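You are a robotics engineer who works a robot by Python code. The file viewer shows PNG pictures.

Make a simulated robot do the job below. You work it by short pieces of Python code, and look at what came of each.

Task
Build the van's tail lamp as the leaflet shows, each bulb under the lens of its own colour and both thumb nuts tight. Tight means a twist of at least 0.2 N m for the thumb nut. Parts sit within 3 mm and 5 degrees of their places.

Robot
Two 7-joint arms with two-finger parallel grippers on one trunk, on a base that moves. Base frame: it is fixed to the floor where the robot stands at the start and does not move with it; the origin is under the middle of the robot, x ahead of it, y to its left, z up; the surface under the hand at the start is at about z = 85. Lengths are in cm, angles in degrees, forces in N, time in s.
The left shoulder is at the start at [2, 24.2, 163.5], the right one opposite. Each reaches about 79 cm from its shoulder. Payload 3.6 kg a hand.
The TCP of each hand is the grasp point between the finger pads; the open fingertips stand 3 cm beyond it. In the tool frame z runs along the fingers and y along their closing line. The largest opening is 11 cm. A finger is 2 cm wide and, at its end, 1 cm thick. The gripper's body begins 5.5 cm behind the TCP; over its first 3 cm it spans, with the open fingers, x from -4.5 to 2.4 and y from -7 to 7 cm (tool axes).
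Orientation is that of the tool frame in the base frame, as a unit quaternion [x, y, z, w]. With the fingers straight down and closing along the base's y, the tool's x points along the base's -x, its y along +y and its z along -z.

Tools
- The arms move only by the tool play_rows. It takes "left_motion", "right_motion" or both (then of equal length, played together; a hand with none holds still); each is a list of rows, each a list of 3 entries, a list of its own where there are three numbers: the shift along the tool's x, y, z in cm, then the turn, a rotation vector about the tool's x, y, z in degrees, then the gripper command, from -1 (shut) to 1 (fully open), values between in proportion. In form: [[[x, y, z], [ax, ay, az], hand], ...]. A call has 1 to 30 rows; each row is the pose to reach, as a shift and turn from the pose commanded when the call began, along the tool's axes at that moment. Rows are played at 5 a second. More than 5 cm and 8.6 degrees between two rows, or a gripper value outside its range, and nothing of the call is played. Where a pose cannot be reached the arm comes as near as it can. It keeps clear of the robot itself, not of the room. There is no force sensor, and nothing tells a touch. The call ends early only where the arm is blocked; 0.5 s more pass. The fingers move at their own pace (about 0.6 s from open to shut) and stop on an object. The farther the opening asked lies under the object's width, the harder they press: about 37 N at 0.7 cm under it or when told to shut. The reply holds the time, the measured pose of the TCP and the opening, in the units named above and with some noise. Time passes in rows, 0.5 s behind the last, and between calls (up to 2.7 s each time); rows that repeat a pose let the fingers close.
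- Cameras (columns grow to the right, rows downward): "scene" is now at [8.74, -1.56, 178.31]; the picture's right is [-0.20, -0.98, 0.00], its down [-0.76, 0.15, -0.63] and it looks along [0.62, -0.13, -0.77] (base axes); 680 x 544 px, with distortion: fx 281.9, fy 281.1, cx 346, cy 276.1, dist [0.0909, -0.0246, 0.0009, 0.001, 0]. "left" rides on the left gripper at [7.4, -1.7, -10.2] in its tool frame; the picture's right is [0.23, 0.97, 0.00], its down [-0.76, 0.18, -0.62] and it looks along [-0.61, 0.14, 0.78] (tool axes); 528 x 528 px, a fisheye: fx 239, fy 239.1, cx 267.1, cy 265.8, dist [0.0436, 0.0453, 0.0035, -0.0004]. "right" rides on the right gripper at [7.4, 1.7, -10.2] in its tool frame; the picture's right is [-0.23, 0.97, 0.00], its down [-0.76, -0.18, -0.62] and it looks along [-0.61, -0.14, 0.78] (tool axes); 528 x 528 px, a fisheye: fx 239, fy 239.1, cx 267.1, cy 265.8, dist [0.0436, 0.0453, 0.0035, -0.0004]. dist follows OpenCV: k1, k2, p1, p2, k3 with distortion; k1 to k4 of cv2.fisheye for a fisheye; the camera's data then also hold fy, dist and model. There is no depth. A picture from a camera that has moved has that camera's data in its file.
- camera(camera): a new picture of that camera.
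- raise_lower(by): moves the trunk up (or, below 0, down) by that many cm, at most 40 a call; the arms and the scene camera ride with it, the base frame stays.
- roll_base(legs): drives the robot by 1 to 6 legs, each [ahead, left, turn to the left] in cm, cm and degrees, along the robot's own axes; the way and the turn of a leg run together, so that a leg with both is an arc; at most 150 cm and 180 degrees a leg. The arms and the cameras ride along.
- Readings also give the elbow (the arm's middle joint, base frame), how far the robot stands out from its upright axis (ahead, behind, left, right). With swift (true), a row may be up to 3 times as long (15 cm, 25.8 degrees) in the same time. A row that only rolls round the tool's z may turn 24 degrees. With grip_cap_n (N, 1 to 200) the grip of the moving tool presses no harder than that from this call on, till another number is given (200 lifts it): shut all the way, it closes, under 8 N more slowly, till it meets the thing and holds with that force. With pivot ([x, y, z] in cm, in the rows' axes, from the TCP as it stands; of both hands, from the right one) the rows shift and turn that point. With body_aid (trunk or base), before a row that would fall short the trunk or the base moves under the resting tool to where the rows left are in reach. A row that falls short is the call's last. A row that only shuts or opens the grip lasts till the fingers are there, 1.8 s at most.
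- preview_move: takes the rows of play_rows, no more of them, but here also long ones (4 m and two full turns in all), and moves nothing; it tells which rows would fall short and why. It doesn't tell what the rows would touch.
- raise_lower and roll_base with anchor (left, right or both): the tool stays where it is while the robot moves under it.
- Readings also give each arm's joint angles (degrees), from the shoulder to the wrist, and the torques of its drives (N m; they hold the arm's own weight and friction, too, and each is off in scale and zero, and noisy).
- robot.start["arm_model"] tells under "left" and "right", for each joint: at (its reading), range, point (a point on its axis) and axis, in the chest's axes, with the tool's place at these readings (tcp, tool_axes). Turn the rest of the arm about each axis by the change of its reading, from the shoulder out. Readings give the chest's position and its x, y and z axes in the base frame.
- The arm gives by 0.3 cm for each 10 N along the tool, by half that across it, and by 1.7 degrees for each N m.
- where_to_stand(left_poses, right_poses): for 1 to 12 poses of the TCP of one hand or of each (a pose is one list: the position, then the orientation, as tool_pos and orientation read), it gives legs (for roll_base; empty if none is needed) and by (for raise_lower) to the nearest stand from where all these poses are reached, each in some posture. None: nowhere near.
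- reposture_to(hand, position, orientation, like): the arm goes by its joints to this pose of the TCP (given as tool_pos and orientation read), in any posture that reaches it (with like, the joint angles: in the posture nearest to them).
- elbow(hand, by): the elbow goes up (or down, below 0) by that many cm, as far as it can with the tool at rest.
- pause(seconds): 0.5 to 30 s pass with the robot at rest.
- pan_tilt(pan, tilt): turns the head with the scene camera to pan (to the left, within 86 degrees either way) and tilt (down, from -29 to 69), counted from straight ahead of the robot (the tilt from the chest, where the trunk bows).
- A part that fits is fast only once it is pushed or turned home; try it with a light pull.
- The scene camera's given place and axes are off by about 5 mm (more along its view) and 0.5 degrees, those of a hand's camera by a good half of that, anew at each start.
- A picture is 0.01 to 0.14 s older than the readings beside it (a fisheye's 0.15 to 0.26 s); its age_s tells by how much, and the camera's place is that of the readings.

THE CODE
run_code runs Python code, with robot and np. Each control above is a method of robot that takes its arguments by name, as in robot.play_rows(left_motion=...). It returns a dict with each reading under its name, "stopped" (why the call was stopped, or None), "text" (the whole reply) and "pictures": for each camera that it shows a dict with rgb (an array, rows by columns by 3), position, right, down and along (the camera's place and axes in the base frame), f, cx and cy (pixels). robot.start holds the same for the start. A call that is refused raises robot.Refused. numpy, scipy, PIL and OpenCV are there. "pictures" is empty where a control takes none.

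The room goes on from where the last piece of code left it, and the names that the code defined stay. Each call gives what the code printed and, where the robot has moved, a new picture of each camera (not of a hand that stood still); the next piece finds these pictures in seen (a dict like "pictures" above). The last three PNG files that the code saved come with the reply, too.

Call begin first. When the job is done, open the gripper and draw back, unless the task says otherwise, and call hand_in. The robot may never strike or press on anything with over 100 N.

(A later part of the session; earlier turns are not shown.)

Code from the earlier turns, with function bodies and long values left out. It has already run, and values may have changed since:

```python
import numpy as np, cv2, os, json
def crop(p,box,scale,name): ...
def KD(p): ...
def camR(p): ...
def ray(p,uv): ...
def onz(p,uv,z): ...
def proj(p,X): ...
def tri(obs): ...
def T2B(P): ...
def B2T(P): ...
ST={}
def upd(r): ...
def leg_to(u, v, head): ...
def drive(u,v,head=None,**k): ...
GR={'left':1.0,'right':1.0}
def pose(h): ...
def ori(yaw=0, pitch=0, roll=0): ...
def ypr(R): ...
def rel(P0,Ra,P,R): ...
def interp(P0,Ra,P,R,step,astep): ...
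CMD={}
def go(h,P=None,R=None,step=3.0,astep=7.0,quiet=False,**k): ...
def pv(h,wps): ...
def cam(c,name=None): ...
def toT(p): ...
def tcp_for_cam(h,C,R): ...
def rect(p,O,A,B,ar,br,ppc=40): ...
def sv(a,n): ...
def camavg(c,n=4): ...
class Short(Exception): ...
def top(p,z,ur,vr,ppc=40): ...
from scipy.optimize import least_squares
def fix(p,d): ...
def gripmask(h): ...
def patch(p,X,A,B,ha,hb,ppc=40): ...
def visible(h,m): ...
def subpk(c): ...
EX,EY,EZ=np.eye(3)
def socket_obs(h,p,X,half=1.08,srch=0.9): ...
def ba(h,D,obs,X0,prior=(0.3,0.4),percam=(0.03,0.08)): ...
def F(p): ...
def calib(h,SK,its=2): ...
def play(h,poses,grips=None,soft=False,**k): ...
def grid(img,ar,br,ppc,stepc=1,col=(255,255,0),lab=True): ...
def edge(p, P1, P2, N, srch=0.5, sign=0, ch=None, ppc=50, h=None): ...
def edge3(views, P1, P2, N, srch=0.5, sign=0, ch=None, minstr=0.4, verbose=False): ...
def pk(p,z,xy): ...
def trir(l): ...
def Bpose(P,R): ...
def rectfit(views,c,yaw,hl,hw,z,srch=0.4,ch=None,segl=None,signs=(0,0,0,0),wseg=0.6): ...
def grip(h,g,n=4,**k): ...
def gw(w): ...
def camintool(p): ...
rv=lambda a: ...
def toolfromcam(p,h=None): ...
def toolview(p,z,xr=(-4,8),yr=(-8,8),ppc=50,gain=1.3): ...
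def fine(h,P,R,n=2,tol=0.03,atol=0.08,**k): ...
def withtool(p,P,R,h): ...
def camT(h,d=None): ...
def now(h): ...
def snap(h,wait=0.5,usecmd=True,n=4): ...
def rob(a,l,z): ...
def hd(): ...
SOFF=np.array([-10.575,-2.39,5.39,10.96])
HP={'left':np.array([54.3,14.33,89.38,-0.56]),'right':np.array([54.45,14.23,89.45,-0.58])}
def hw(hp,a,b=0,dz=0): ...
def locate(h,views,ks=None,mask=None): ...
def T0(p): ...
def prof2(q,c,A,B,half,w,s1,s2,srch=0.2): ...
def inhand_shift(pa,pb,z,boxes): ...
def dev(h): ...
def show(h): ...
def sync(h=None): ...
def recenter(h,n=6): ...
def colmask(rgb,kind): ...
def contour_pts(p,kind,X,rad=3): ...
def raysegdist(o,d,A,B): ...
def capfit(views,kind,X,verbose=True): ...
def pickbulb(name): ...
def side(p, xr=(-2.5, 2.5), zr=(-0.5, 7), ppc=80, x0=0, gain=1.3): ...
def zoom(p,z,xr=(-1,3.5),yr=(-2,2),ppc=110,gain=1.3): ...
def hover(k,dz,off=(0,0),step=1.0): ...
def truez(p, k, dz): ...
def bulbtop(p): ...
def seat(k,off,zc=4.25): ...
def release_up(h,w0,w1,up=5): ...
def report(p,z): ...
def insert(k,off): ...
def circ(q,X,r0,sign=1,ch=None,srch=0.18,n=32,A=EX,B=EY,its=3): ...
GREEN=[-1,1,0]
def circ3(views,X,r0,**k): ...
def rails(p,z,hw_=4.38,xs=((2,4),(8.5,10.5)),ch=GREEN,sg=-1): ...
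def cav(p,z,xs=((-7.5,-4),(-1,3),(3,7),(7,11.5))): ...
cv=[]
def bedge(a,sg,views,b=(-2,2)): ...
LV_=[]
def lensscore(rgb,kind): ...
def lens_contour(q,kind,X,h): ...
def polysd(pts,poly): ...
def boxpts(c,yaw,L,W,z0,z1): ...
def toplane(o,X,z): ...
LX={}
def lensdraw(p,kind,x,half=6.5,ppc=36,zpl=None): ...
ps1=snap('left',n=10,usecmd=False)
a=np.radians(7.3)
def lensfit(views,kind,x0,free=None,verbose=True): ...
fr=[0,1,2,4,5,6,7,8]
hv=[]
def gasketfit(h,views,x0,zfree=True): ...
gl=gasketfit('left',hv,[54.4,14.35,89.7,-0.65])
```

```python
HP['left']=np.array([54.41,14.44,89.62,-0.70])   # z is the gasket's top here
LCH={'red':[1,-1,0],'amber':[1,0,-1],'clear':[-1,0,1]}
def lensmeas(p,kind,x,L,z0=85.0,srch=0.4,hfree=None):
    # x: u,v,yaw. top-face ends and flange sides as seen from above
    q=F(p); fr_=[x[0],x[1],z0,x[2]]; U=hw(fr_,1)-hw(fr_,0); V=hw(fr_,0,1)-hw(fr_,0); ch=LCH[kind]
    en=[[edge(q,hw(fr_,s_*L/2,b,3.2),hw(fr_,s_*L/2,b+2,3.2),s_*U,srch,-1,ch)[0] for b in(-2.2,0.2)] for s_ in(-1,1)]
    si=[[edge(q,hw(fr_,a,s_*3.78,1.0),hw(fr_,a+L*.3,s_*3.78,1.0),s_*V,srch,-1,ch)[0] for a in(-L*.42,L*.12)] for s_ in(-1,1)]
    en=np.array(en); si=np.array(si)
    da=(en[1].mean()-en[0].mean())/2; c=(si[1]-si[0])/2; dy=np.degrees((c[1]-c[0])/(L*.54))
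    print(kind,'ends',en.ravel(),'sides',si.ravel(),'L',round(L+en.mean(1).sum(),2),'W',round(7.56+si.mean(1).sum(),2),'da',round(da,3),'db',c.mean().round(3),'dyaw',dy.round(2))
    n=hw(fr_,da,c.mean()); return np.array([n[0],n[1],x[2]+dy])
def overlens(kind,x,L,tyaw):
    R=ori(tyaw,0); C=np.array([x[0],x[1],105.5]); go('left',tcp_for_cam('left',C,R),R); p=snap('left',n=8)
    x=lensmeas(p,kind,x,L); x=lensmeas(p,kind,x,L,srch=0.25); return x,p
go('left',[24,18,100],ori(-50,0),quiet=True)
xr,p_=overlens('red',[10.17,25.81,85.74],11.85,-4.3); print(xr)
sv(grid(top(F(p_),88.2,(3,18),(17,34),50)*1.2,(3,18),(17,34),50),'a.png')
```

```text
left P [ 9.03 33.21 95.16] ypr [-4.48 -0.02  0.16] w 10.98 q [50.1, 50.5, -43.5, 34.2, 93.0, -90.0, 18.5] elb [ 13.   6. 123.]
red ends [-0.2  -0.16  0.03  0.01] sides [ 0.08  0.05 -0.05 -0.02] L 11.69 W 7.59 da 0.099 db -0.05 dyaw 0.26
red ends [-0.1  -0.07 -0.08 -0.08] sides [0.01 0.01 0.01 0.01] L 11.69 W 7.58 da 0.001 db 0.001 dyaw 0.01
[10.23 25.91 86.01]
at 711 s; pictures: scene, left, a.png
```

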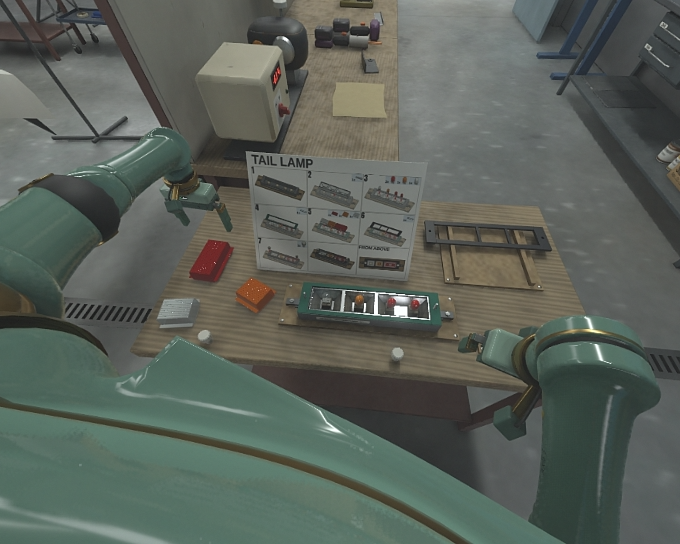

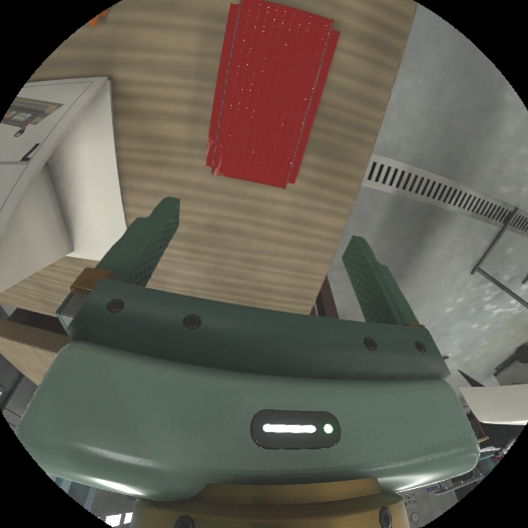

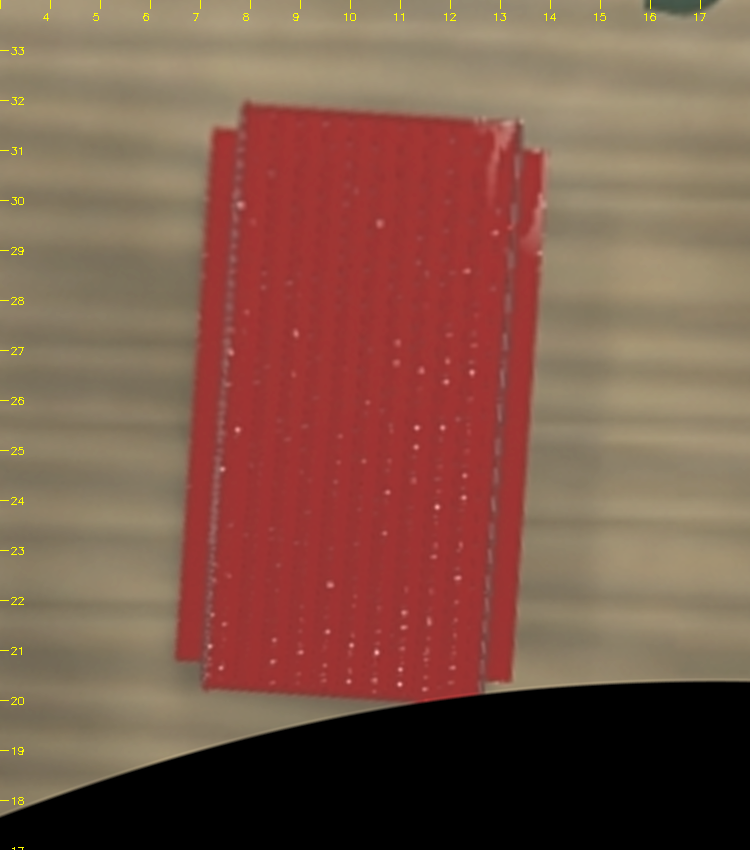

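```python
def picklens(x,tyaw):
    h='left'; R=ori(tyaw,0); GR[h]=gw(7.2)
    go(h,[x[0],x[1],94],R,quiet=True); go(h,[x[0],x[1],89.5],R,step=0.9); a=snap(h,n=6)
    grip(h,-1,7,grip_cap_n=16); dev(h)
    go(h,[x[0],x[1],91],R,step=0.5,quiet=True); go(h,[x[0],x[1],98.5],R,step=2); b=snap(h,n=8)
    return a,b
pa,pb=picklens(xr,xr[2]-90)
hp=HP['left']; RLH=ori(-90+hp[3],0); LC={'clear':-10.585,'amber':-2.39,'red':8.18}
go('left',[30,15,99],ori(-50,0),quiet=True); go('left',hw(hp,LC['red'],0,9),RLH,step=2.5)
go('left',hw(hp,LC['red'],0,5.4),RLH,step=0.8); pc=snap('left',n=8)
sv(np.hstack([toolview(pa,1.3,(-8,12),(-6,6),40),toolview(pb,3.5,(-8,12),(-6,6),40),toolview(pc,5.7,(-8,12),(-6,6),40)]),'a.png')
```

```text
left P [10.28 25.81 89.46] ypr [-3.98  0.06 -0.06] w 7.2 q [28.5, 60.1, -42.9, 60.3, 93.9, -78.6, 30.3] elb [  8.  -0. 121.]
grip left -1 w 5.81
  dev [ 0.01 -0.08  0.  ] [-0.04  0.09  0.03] tq [9.23, 11.75, 5.09, 0.41, 0.16, -0.17, -0.2]
left P [10.14 25.88 98.67] ypr [-4.01 -0.11 -0.06] w 5.81 q [30.0, 71.3, -41.2, 75.4, 102.6, -89.0, 40.6] elb [  4.  -1. 126.]
left P [62.49 14.3  98.61] ypr [-90.4    0.07   0.18] w 5.81 q [53.5, 10.1, -65.2, 78.3, 89.0, -117.6, 27.2] elb [ 35.   6. 117.]
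left P [62.66 14.29 95.09] ypr [-90.92   0.07   0.18] w 5.81 q [50.7, 8.7, -65.8, 73.5, 82.7, -111.1, 20.8] elb [ 35.   5. 116.]
at 727 s; pictures: scene, left, a.png
```

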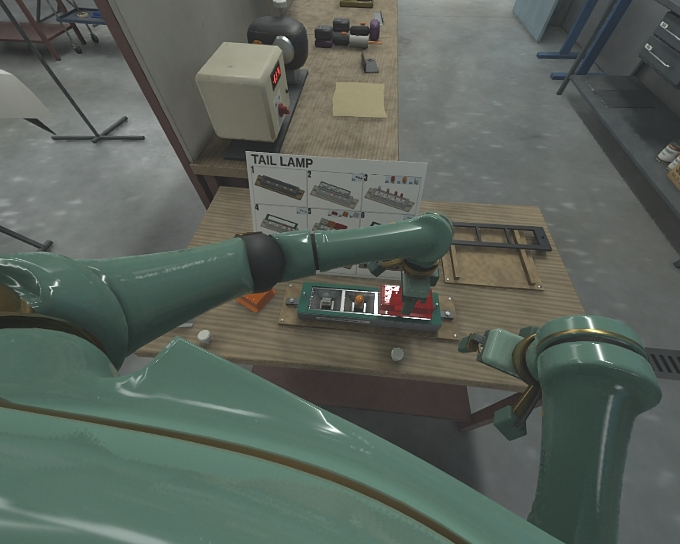

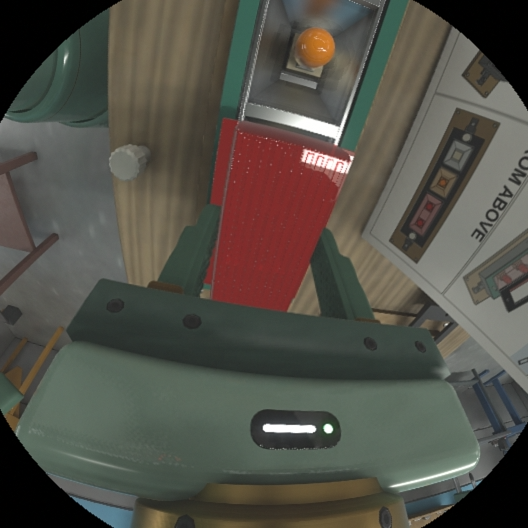

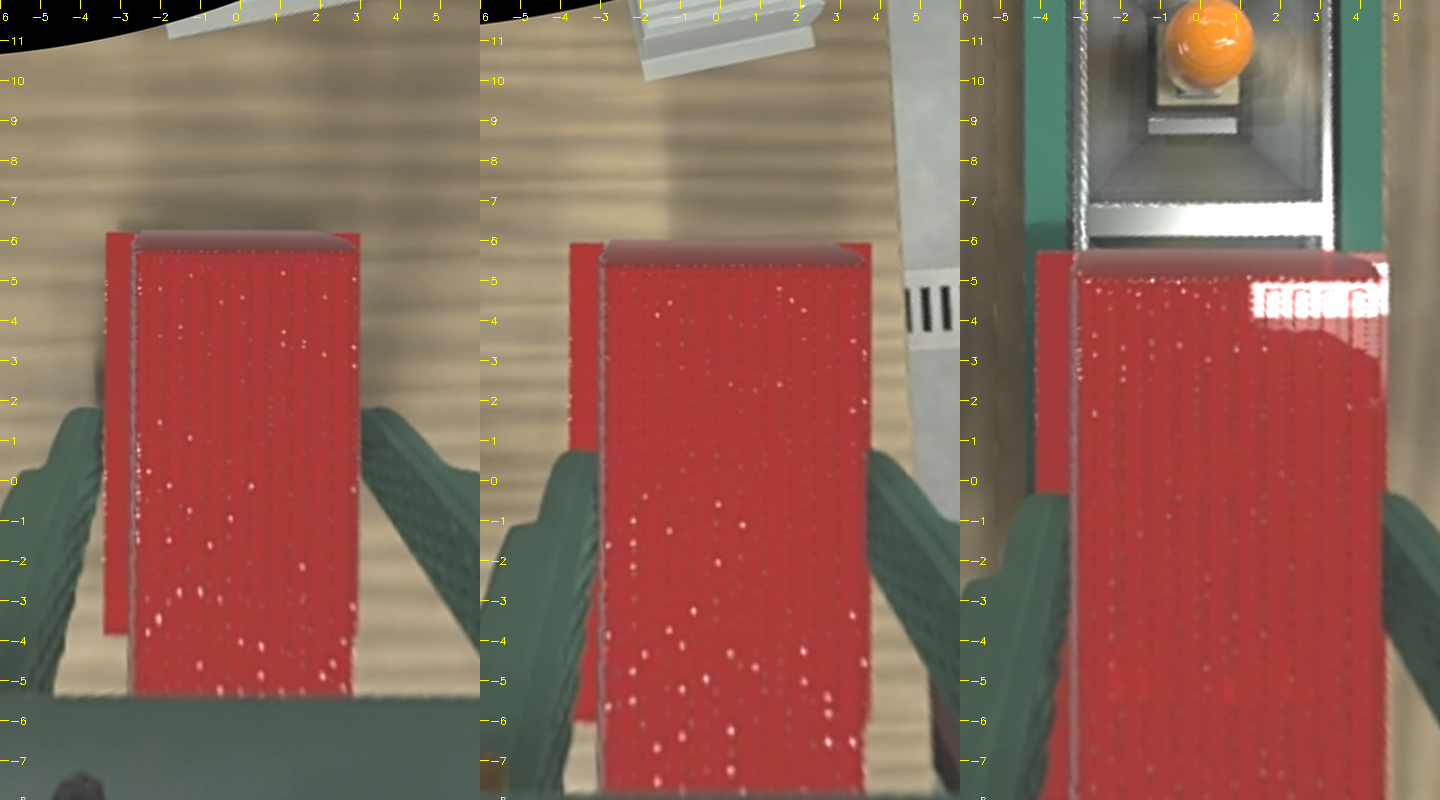

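```python
def lower_lens(kind,off,zs=(4.5,4.0,3.75)):
    out=[]
    for z in zs:
        go('left',hw(hp,LC[kind]+off[0],off[1],z),RLH,step=0.2,quiet=True); p=snap('left',n=8); dev('left'); out.append(p)
    return out
lo=lower_lens('red',(-0.09,0.07))
sv(np.hstack([toolview(p,3.5,(-8,12),(-6,6),40) for p in lo]),'a.png')
```

```text
dev [-0.08 -0.07  0.05] [-0.24 -0.04 -0.22] tq [15.02, -2.28, 5.27, 3.56, 0.09, 0.07, -0.22]
  dev [-0.04  0.01 -0.02] [-0.25 -0.01 -0.22] tq [14.98, -2.14, 5.29, 3.58, 0.04, 0.06, -0.22]
  dev [-0.03 -0.03  0.05] [-0.12  0.11 -0.2 ] tq [14.39, -1.95, 5.01, 3.06, -0.06, 0.08, -0.22]
at 732 s; pictures: scene, left, a.png
```

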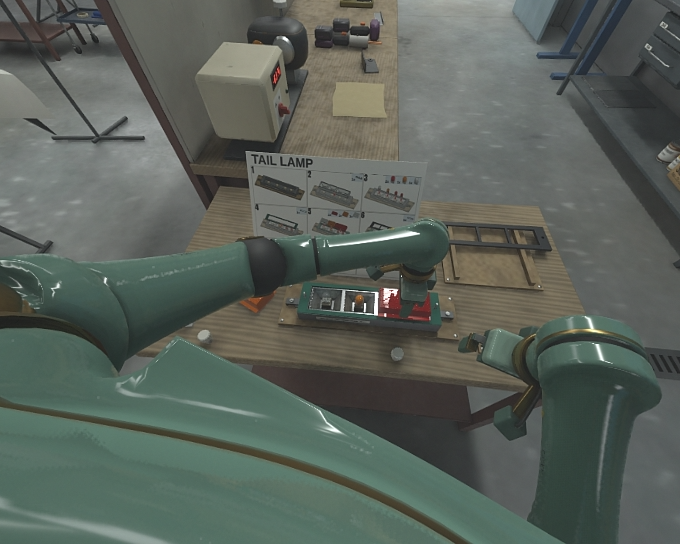

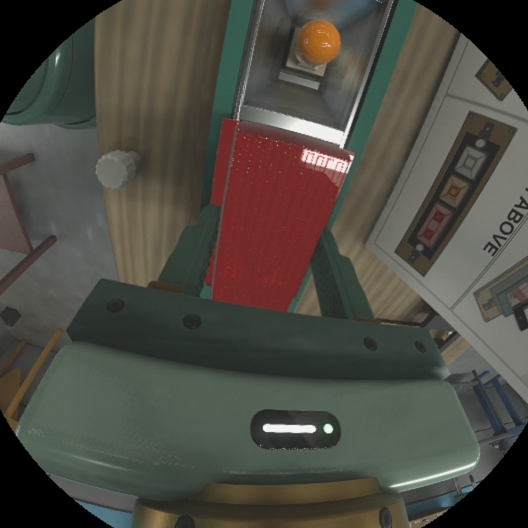

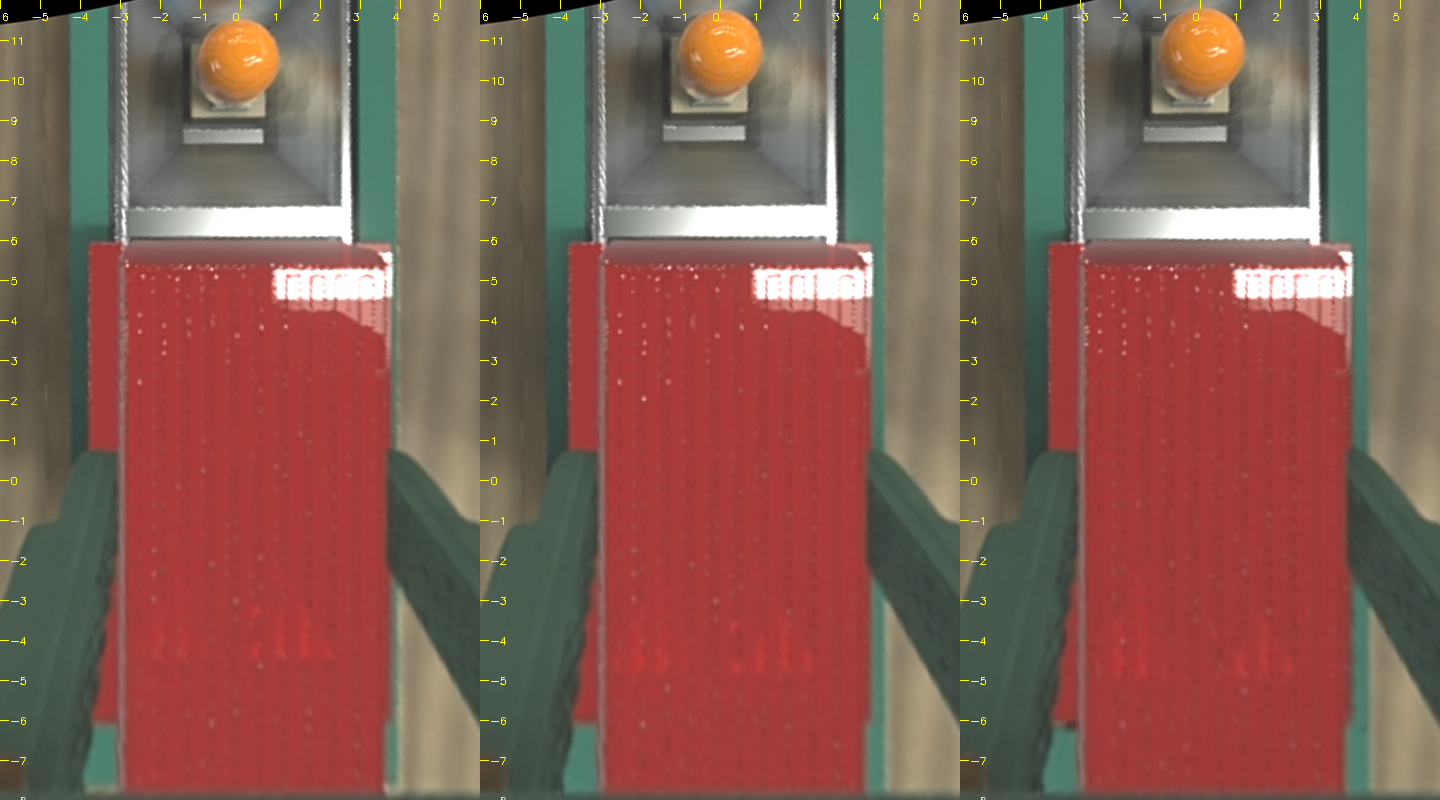

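```python
go('left',hw(hp,LC['red']-0.09,0.07,3.7),RLH,step=0.1,quiet=True)
release_up('left',5.5,7.4,5); grip('left',1,2)
go('left',[64,16,98.4],RLH,quiet=True); pz=snap('left',n=8)
sv(grid(top(F(pz),89.87,(50,74),(8,21),50)*1.2,(50,74),(8,21),50),'a.png')
go('left',[40,14,100],ori(-100,0),quiet=True)
xa,p_=overlens('amber',[24.89,16.0,-28.24],6.9,-118.2); print(xa)
sv(grid(top(F(p_),88.2,(18,32),(9,23),50)*1.2,(18,32),(9,23),50),'b.png')
```

```text
left P [62.3  14.36 98.34] ypr [-90.74  -0.14   0.24] w 7.39 q [53.3, 10.1, -65.3, 78.0, 88.5, -117.3, 26.3] elb [ 35.   6. 117.]
grip left 1 w 11.01
left P [32.09 14.05 95.39] ypr [-118.29   -0.01   -0.08] w 11.01 q [27.4, 59.7, -50.4, 111.6, 86.5, -98.4, -24.5] elb [  8.  -1. 120.]
amber ends [-0.21 -0.2   0.16  0.14] sides [-0.2  -0.2   0.17  0.16] L 6.84 W 7.53 da 0.179 db 0.181 dyaw -0.1
amber ends [-0.03 -0.02 -0.02 -0.04] sides [-0.01 -0.02 -0.02 -0.02] L 6.84 W 7.53 da -0.0 db -0.001 dyaw 0.01
[ 25.13  16.07 -28.33]
at 742 s; pictures: scene, left, a.png, b.png
```

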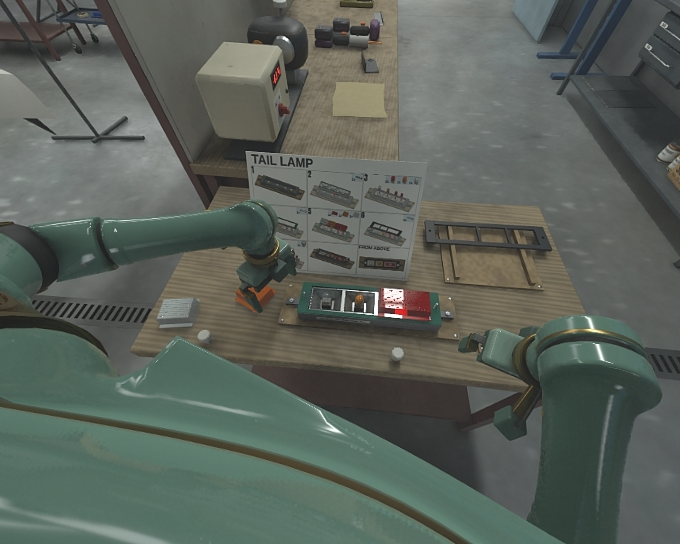

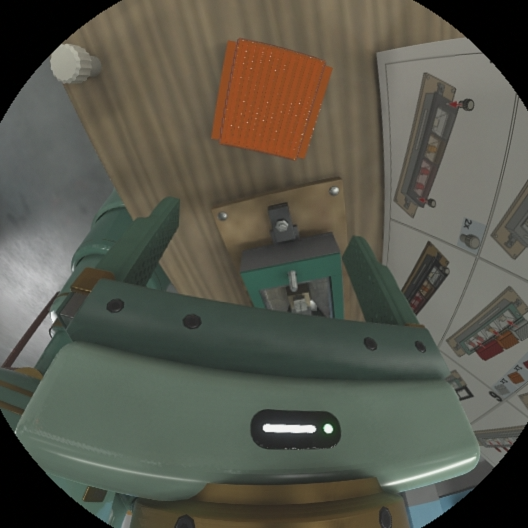

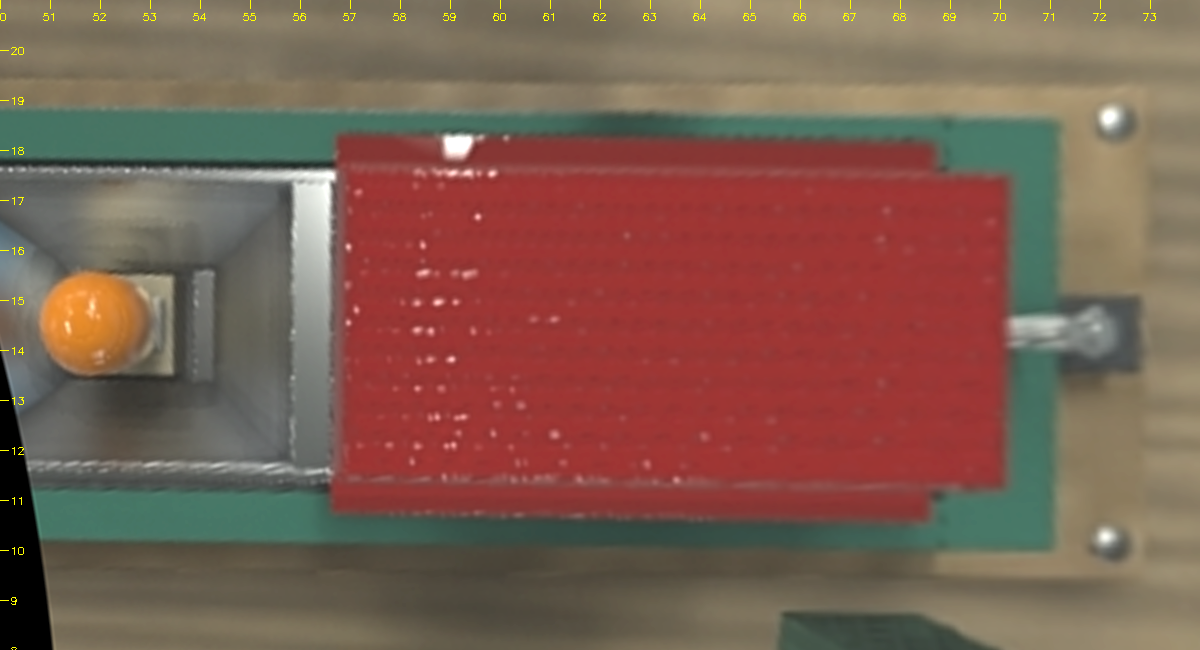

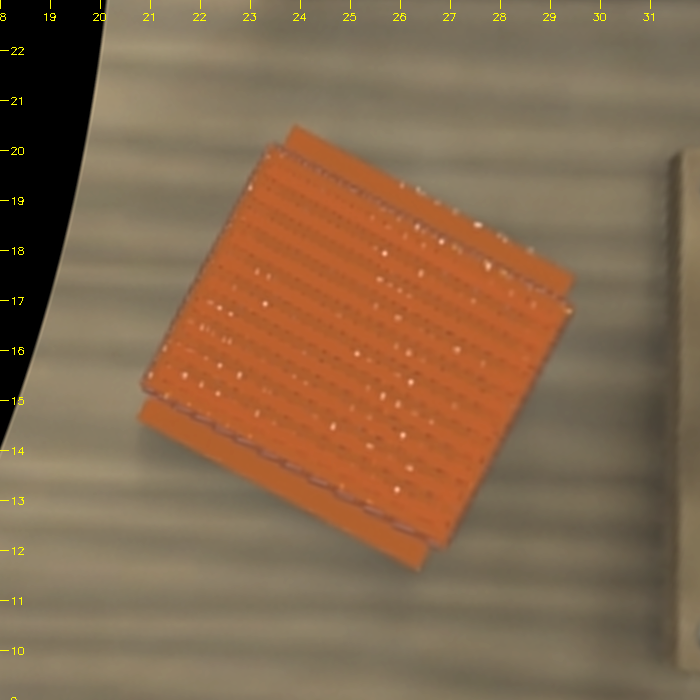

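```python
def inlens(p,kind,L):
    q=F(T0(p)); ch=LCH[kind]
    xs=[s_*L/2+edge(q,[s_*L/2,-3.7,3.5],[s_*L/2,-3.3,3.5],EX,0.4,-s_,ch)[0] for s_ in(1,)]
    ys=[s_*3.78+edge(q,[1.2,s_*3.78,3.5],[L/2-.3,s_*3.78,3.5],EY,0.3,-s_,ch)[0] for s_ in(-1,1)]
    print('in hand: near end',np.array(xs),'flange sides',np.array(ys))
pa,pb=picklens(xa,xa[2]-90); inlens(pb,'amber',7.1)
go('left',hw(hp,LC['amber'],0,9),RLH,step=2.5)
go('left',hw(hp,LC['amber'],0,7.3),RLH,step=0.8); pc=snap('left',n=8)
sv(np.hstack([toolview(pa,1.3,(-8,12),(-6,6),40),toolview(pb,3.5,(-8,12),(-6,6),40),toolview(pc,7.5,(-8,12),(-6,6),40)]),'a.png')
```

```text
left P [25.02 16.05 89.6 ] ypr [-118.42    0.16    0.02] w 7.29 q [18.7, 61.7, -46.2, 98.4, 81.0, -82.9, -44.5] elb [  6.  -3. 120.]
grip left -1 w 5.74
  dev [-0.1 -0.   0.1] [-0.18 -0.09 -0.07] tq [8.18, 9.55, 6.01, 1.94, 0.08, 0.06, -0.28]
left P [25.01 15.98 98.65] ypr [-118.48    0.18    0.07] w 5.74 q [23.9, 71.3, -44.1, 111.1, 93.4, -92.5, -36.3] elb [  4.  -2. 125.]
in hand: near end [3.68] flange sides [-3.79  3.8 ]
left P [51.96 14.5  98.7 ] ypr [-90.8    0.08   0.07] w 5.74 q [47.2, 28.4, -62.1, 97.7, 92.5, -119.3, 27.2] elb [ 24.   6. 116.]
left P [51.91 14.39 96.96] ypr [-90.91   0.07   0.14] w 5.74 q [45.4, 27.8, -61.9, 95.7, 89.2, -116.5, 24.2] elb [ 24.   5. 115.]
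at 755 s; pictures: scene, left, a.png
```

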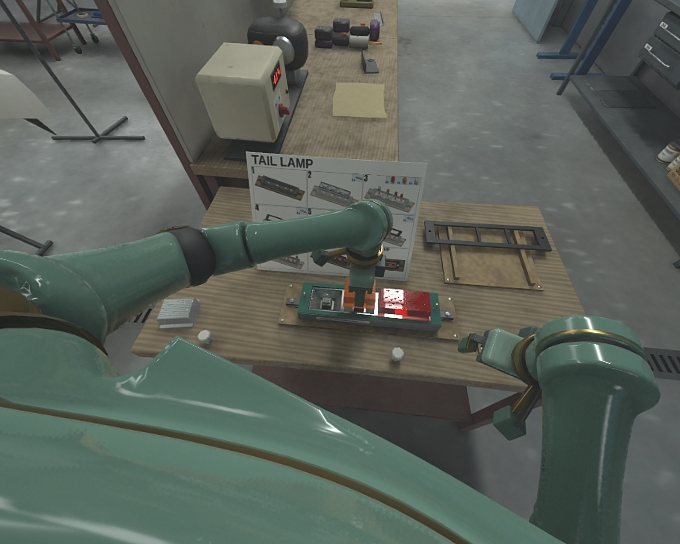

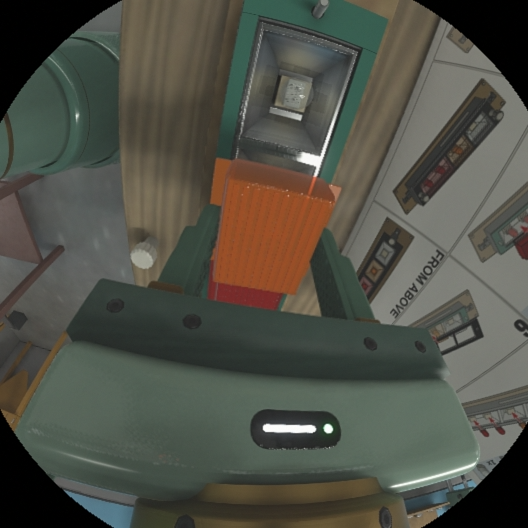

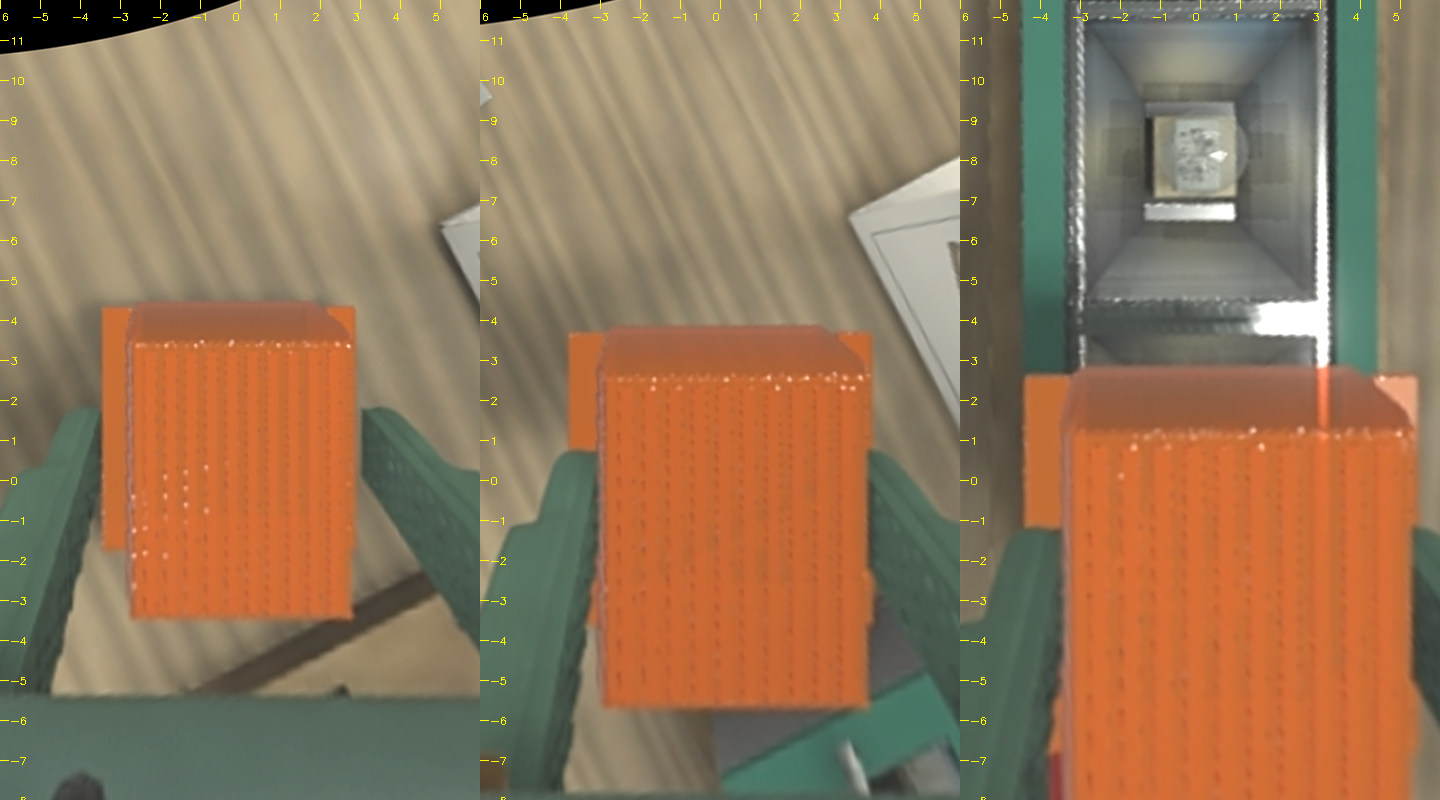

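```python
go('left',hw(hp,LC['amber'],0,5.3),RLH,step=0.5,quiet=True)
lo=lower_lens('amber',(0,0),(4.5,4.0,3.72))
for p in lo: inlens(p,'amber',7.1)
sv(np.hstack([toolview(p,3.6,(-8,12),(-6,6),40) for p in lo]),'a.png')
```

```text
dev [-0.14 -0.15  0.09] [-0.15 -0.1  -0.19] tq [12.82, 1.38, 5.52, 3.24, 0.05, 0.04, -0.24]
  dev [-0.09  0.01  0.08] [-0.08 -0.13 -0.25] tq [12.73, 1.15, 5.48, 3.41, 0.08, 0.07, -0.25]
  dev [-0.06 -0.06  0.15] [-0.12 -0.13 -0.21] tq [13.02, 0.35, 5.38, 3.39, 0.1, 0.06, -0.22]
in hand: near end [3.69] flange sides [-3.8   3.78]
in hand: near end [3.69] flange sides [-3.8   3.81]
in hand: near end [3.69] flange sides [-3.8   3.81]
at 760 s; pictures: scene, left, a.png
```

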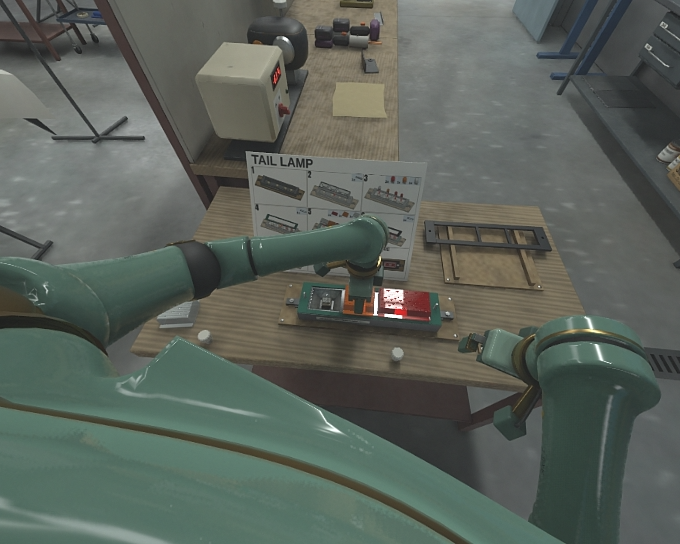

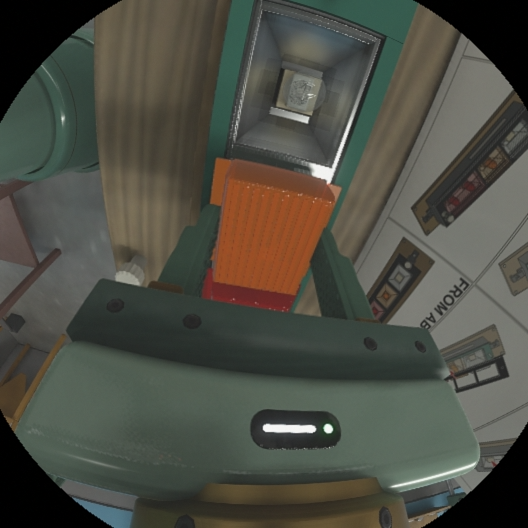

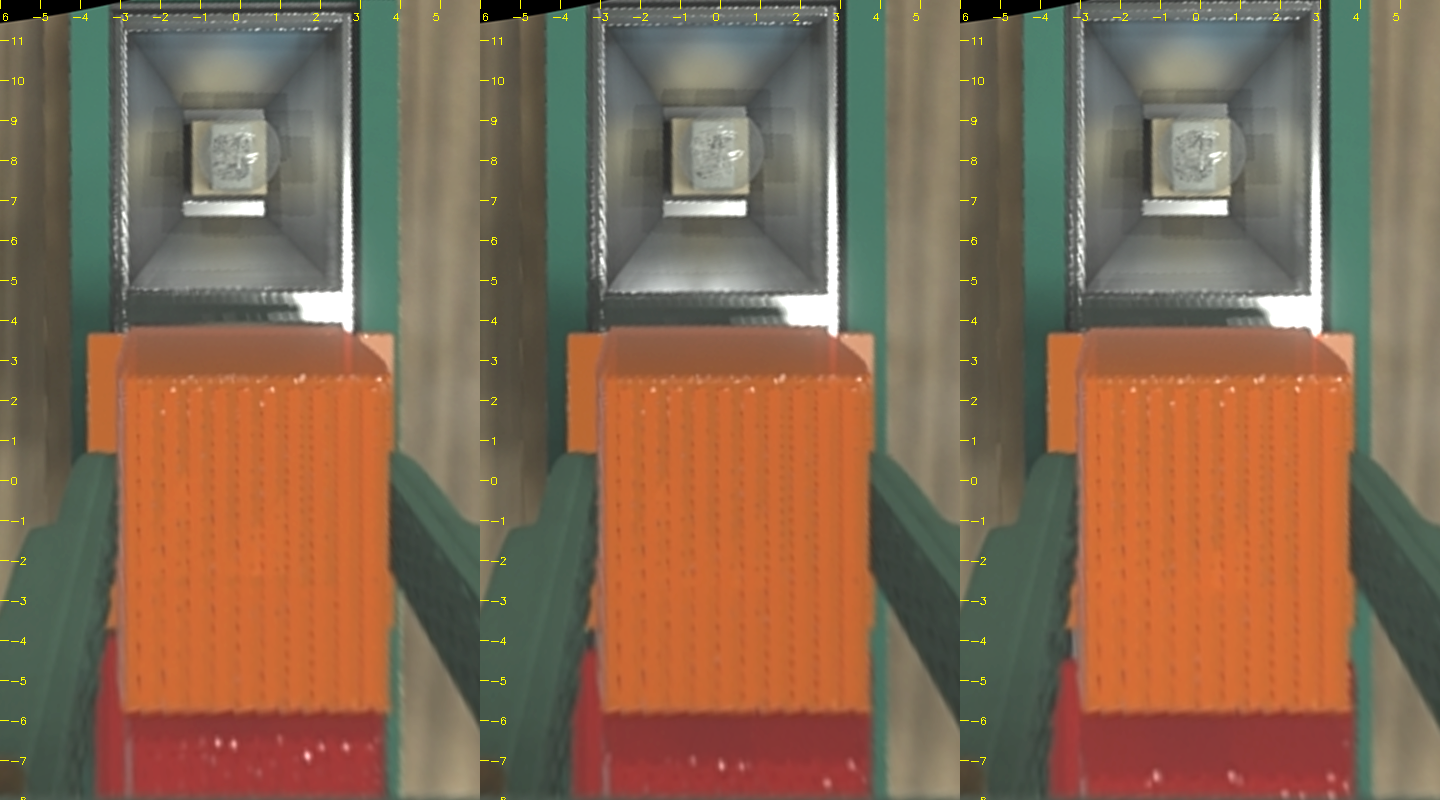

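```python
go('left',hw(hp,LC['amber'],0,3.62),RLH,step=0.1,quiet=True); dev('left')
release_up('left',5.5,7.4,5); grip('left',1,2)
go('left',[30,13,100],ori(-85,0),quiet=True)
xc,p_=overlens('clear',[8.2,9.7,7.5],6.9,-82.5); print(xc)
sv(grid(top(F(p_),88.2,(1,15),(3,17),50)*1.2,(1,15),(3,17),50),'b.png')
pa,pb=picklens(xc,xc[2]-90); inlens(pb,'clear',7.1)
go('left',hw(hp,LC['clear'],0,9),RLH,step=2.5)
go('left',hw(hp,LC['clear'],0,7.3),RLH,step=0.8); pc=snap('left',n=8)
sv(np.hstack([toolview(pa,1.3,(-8,12),(-6,6),40),toolview(pb,3.5,(-8,12),(-6,6),40),toolview(pc,7.3,(-8,12),(-6,6),40)]),'a.png')
```

```text
dev [-0.09 -0.07  0.08] [-0.07 -0.12 -0.17] tq [11.64, 0.42, 4.85, 2.83, -0.04, 0.24, -0.26]
left P [51.8  14.45 98.27] ypr [-90.91   0.05   0.09] w 7.38 q [46.3, 28.4, -61.3, 97.6, 91.8, -119.3, 26.6] elb [ 24.   6. 116.]
grip left 1 w 10.93
left P [15.17 12.24 95.35] ypr [-82.52   0.19   0.17] w 10.93 q [11.1, 87.6, -48.8, 109.3, 89.1, -62.8, -18.8] elb [  0.  -5. 132.]
clear ends [-0.05 -0.04  0.15  0.15] sides [-0.09 -0.08  0.11  0.12] L 7.0 W 7.59 da 0.097 db 0.1 dyaw 0.04
clear ends [0.05 0.06 0.05 0.05] sides [0.01 0.02 0.01 0.02] L 7.0 W 7.59 da -0.0 db 0.0 dyaw 0.0
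[8.28 9.81 7.54]
left P [ 8.26  9.61 89.52] ypr [-82.52   0.05   0.1 ] w 7.61 q [4.5, 87.4, -55.4, 97.8, 87.4, -44.5, -34.5] elb [  0.  -6. 132.]
grip left -1 w 5.81
  dev [-0.04 -0.05  0.1 ] [-0.16 -0.12 -0.07] tq [4.35, 14.25, 4.63, -0.46, 0.04, 0.06, -0.25]
left P [ 8.19  9.79 98.56] ypr [-82.47   0.07   0.17] w 5.81 q [6.0, 103.3, -54.5, 110.4, 97.5, -44.6, -35.4] elb [  0.  -6. 140.]
in hand: near end [3.72] flange sides [-3.79  3.78]
left P [43.65 14.49 98.76] ypr [-90.67   0.15  -0.16] w 5.81 q [38.5, 40.8, -53.6, 107.7, 92.8, -118.9, 21.7] elb [ 17.   3. 116.]
left P [43.65 14.67 96.96] ypr [-90.63   0.14  -0.05] w 5.81 q [36.8, 39.9, -53.5, 105.6, 89.4, -116.3, 18.8] elb [ 17.   3. 115.]
at 783 s; pictures: scene, left, b.png, a.png
```

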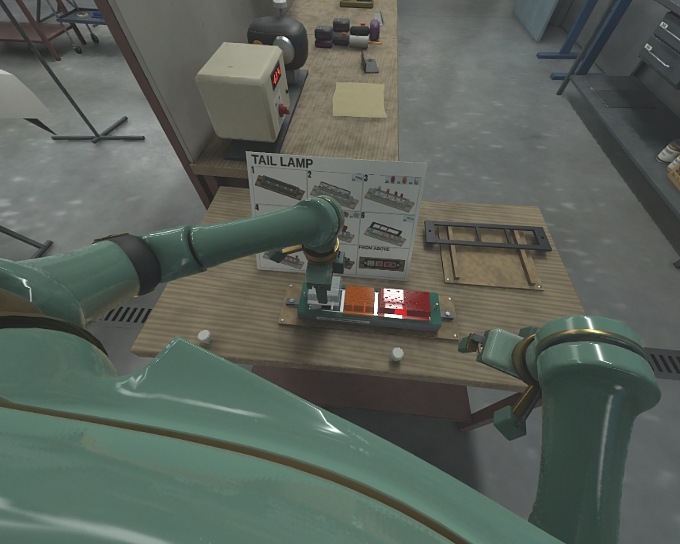

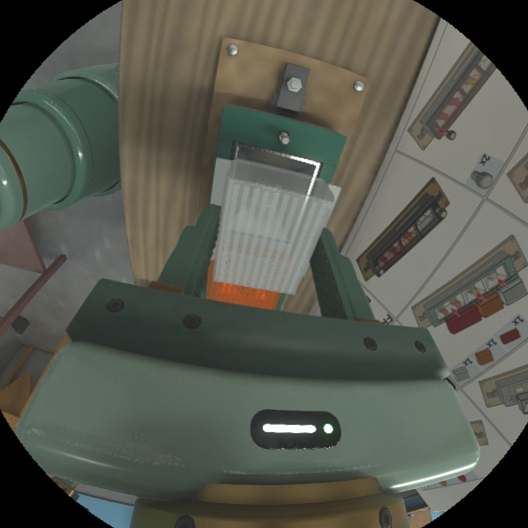

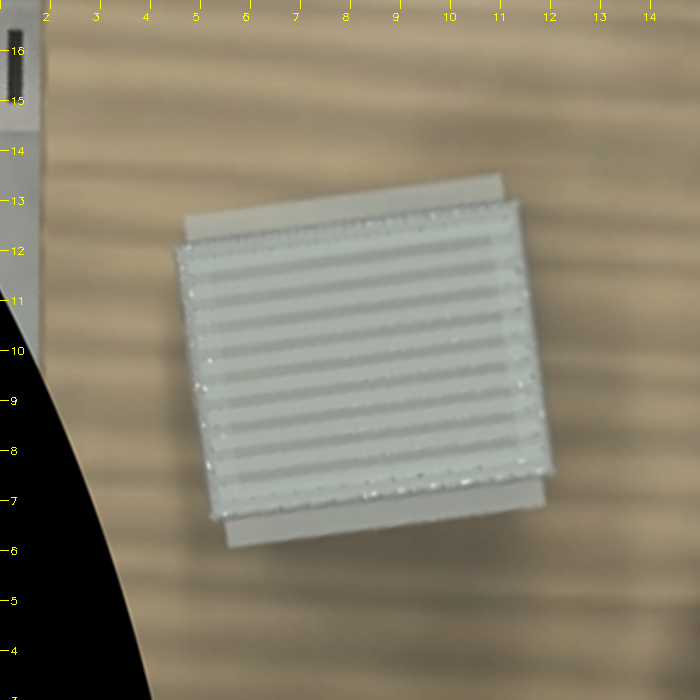

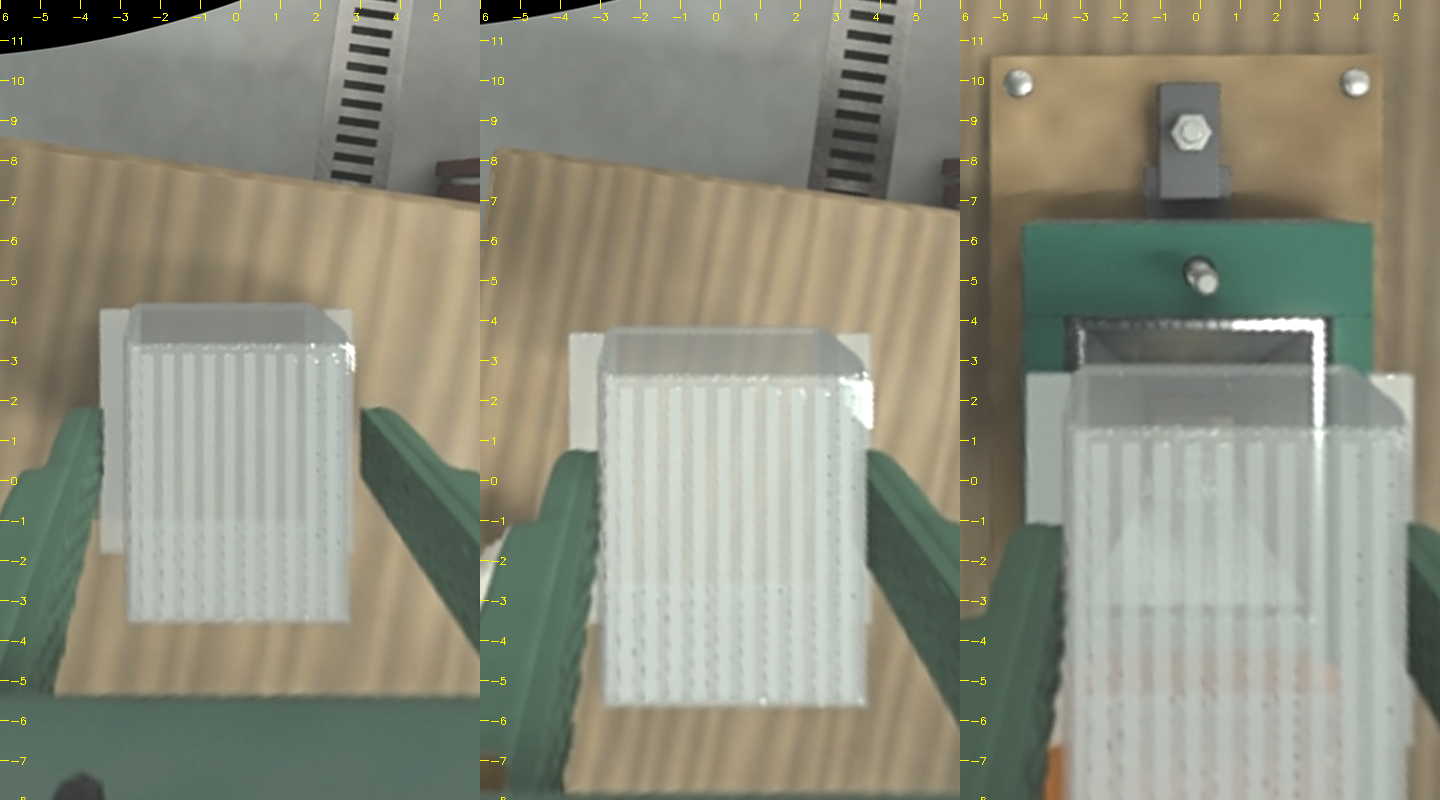

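```python
go('left',hw(hp,LC['clear'],-0.04,5.3),RLH,step=0.5,quiet=True)
lo=lower_lens('clear',(0,-0.04),(4.5,4.0,3.72))
sv(np.hstack([toolview(p,3.6,(-8,12),(-6,6),40) for p in lo]),'a.png')
tq=[ST['left_joint torques'][0]]
P_,R_=now('left'); print(P_-CMD['left'][0])
if (P_-CMD['left'][0])[2]<0.3:
    go('left',hw(hp,LC['clear'],-0.04,3.62),RLH,step=0.1,quiet=True); dev('left')
    release_up('left',5.5,7.4,5); grip('left',1,2)
    fv=[]
    for P,R in (([51,16.2,98],ori(-90,0)),([59.4,16.2,98],ori(-90,0)),([60,20,98.5],ori(0,0)),([52,8,99],ori(0,25))):
        go('left',P,R,quiet=True); fv.append(snap('left',n=6))
    sv(np.vstack([grid(top(F(p),89.87,(35,74),(8,21),36)*1.2,(35,74),(8,21),36) for p in fv]),'b.png')
```

```text
dev [-0.1   0.01  0.1 ] [ 0.09 -0.18  0.  ] tq [11.11, 3.49, 5.72, 2.95, 0.04, 0.05, -0.25]
  dev [-0.1  -0.08  0.11] [ 0.08 -0.13 -0.01] tq [11.11, 3.51, 5.51, 3.44, 0.08, 0.05, -0.23]
  dev [-0.15 -0.11  0.05] [-0.04 -0.04  0.02] tq [10.86, 3.48, 5.51, 3.12, -0.07, 0.03, -0.25]
[-0.15 -0.11  0.05]
  dev [-0.14 -0.1   0.15] [-0.12 -0.04  0.02] tq [10.13, 2.98, 4.87, 2.34, -0.05, 0.09, -0.29]
left P [43.75 14.47 98.41] ypr [-90.69   0.05   0.23] w 7.42 q [37.9, 40.3, -53.2, 107.1, 92.5, -119.1, 21.3] elb [ 17.   3. 116.]
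grip left 1 w 11.01
at 802 s; pictures: scene, left, a.png, b.png
```

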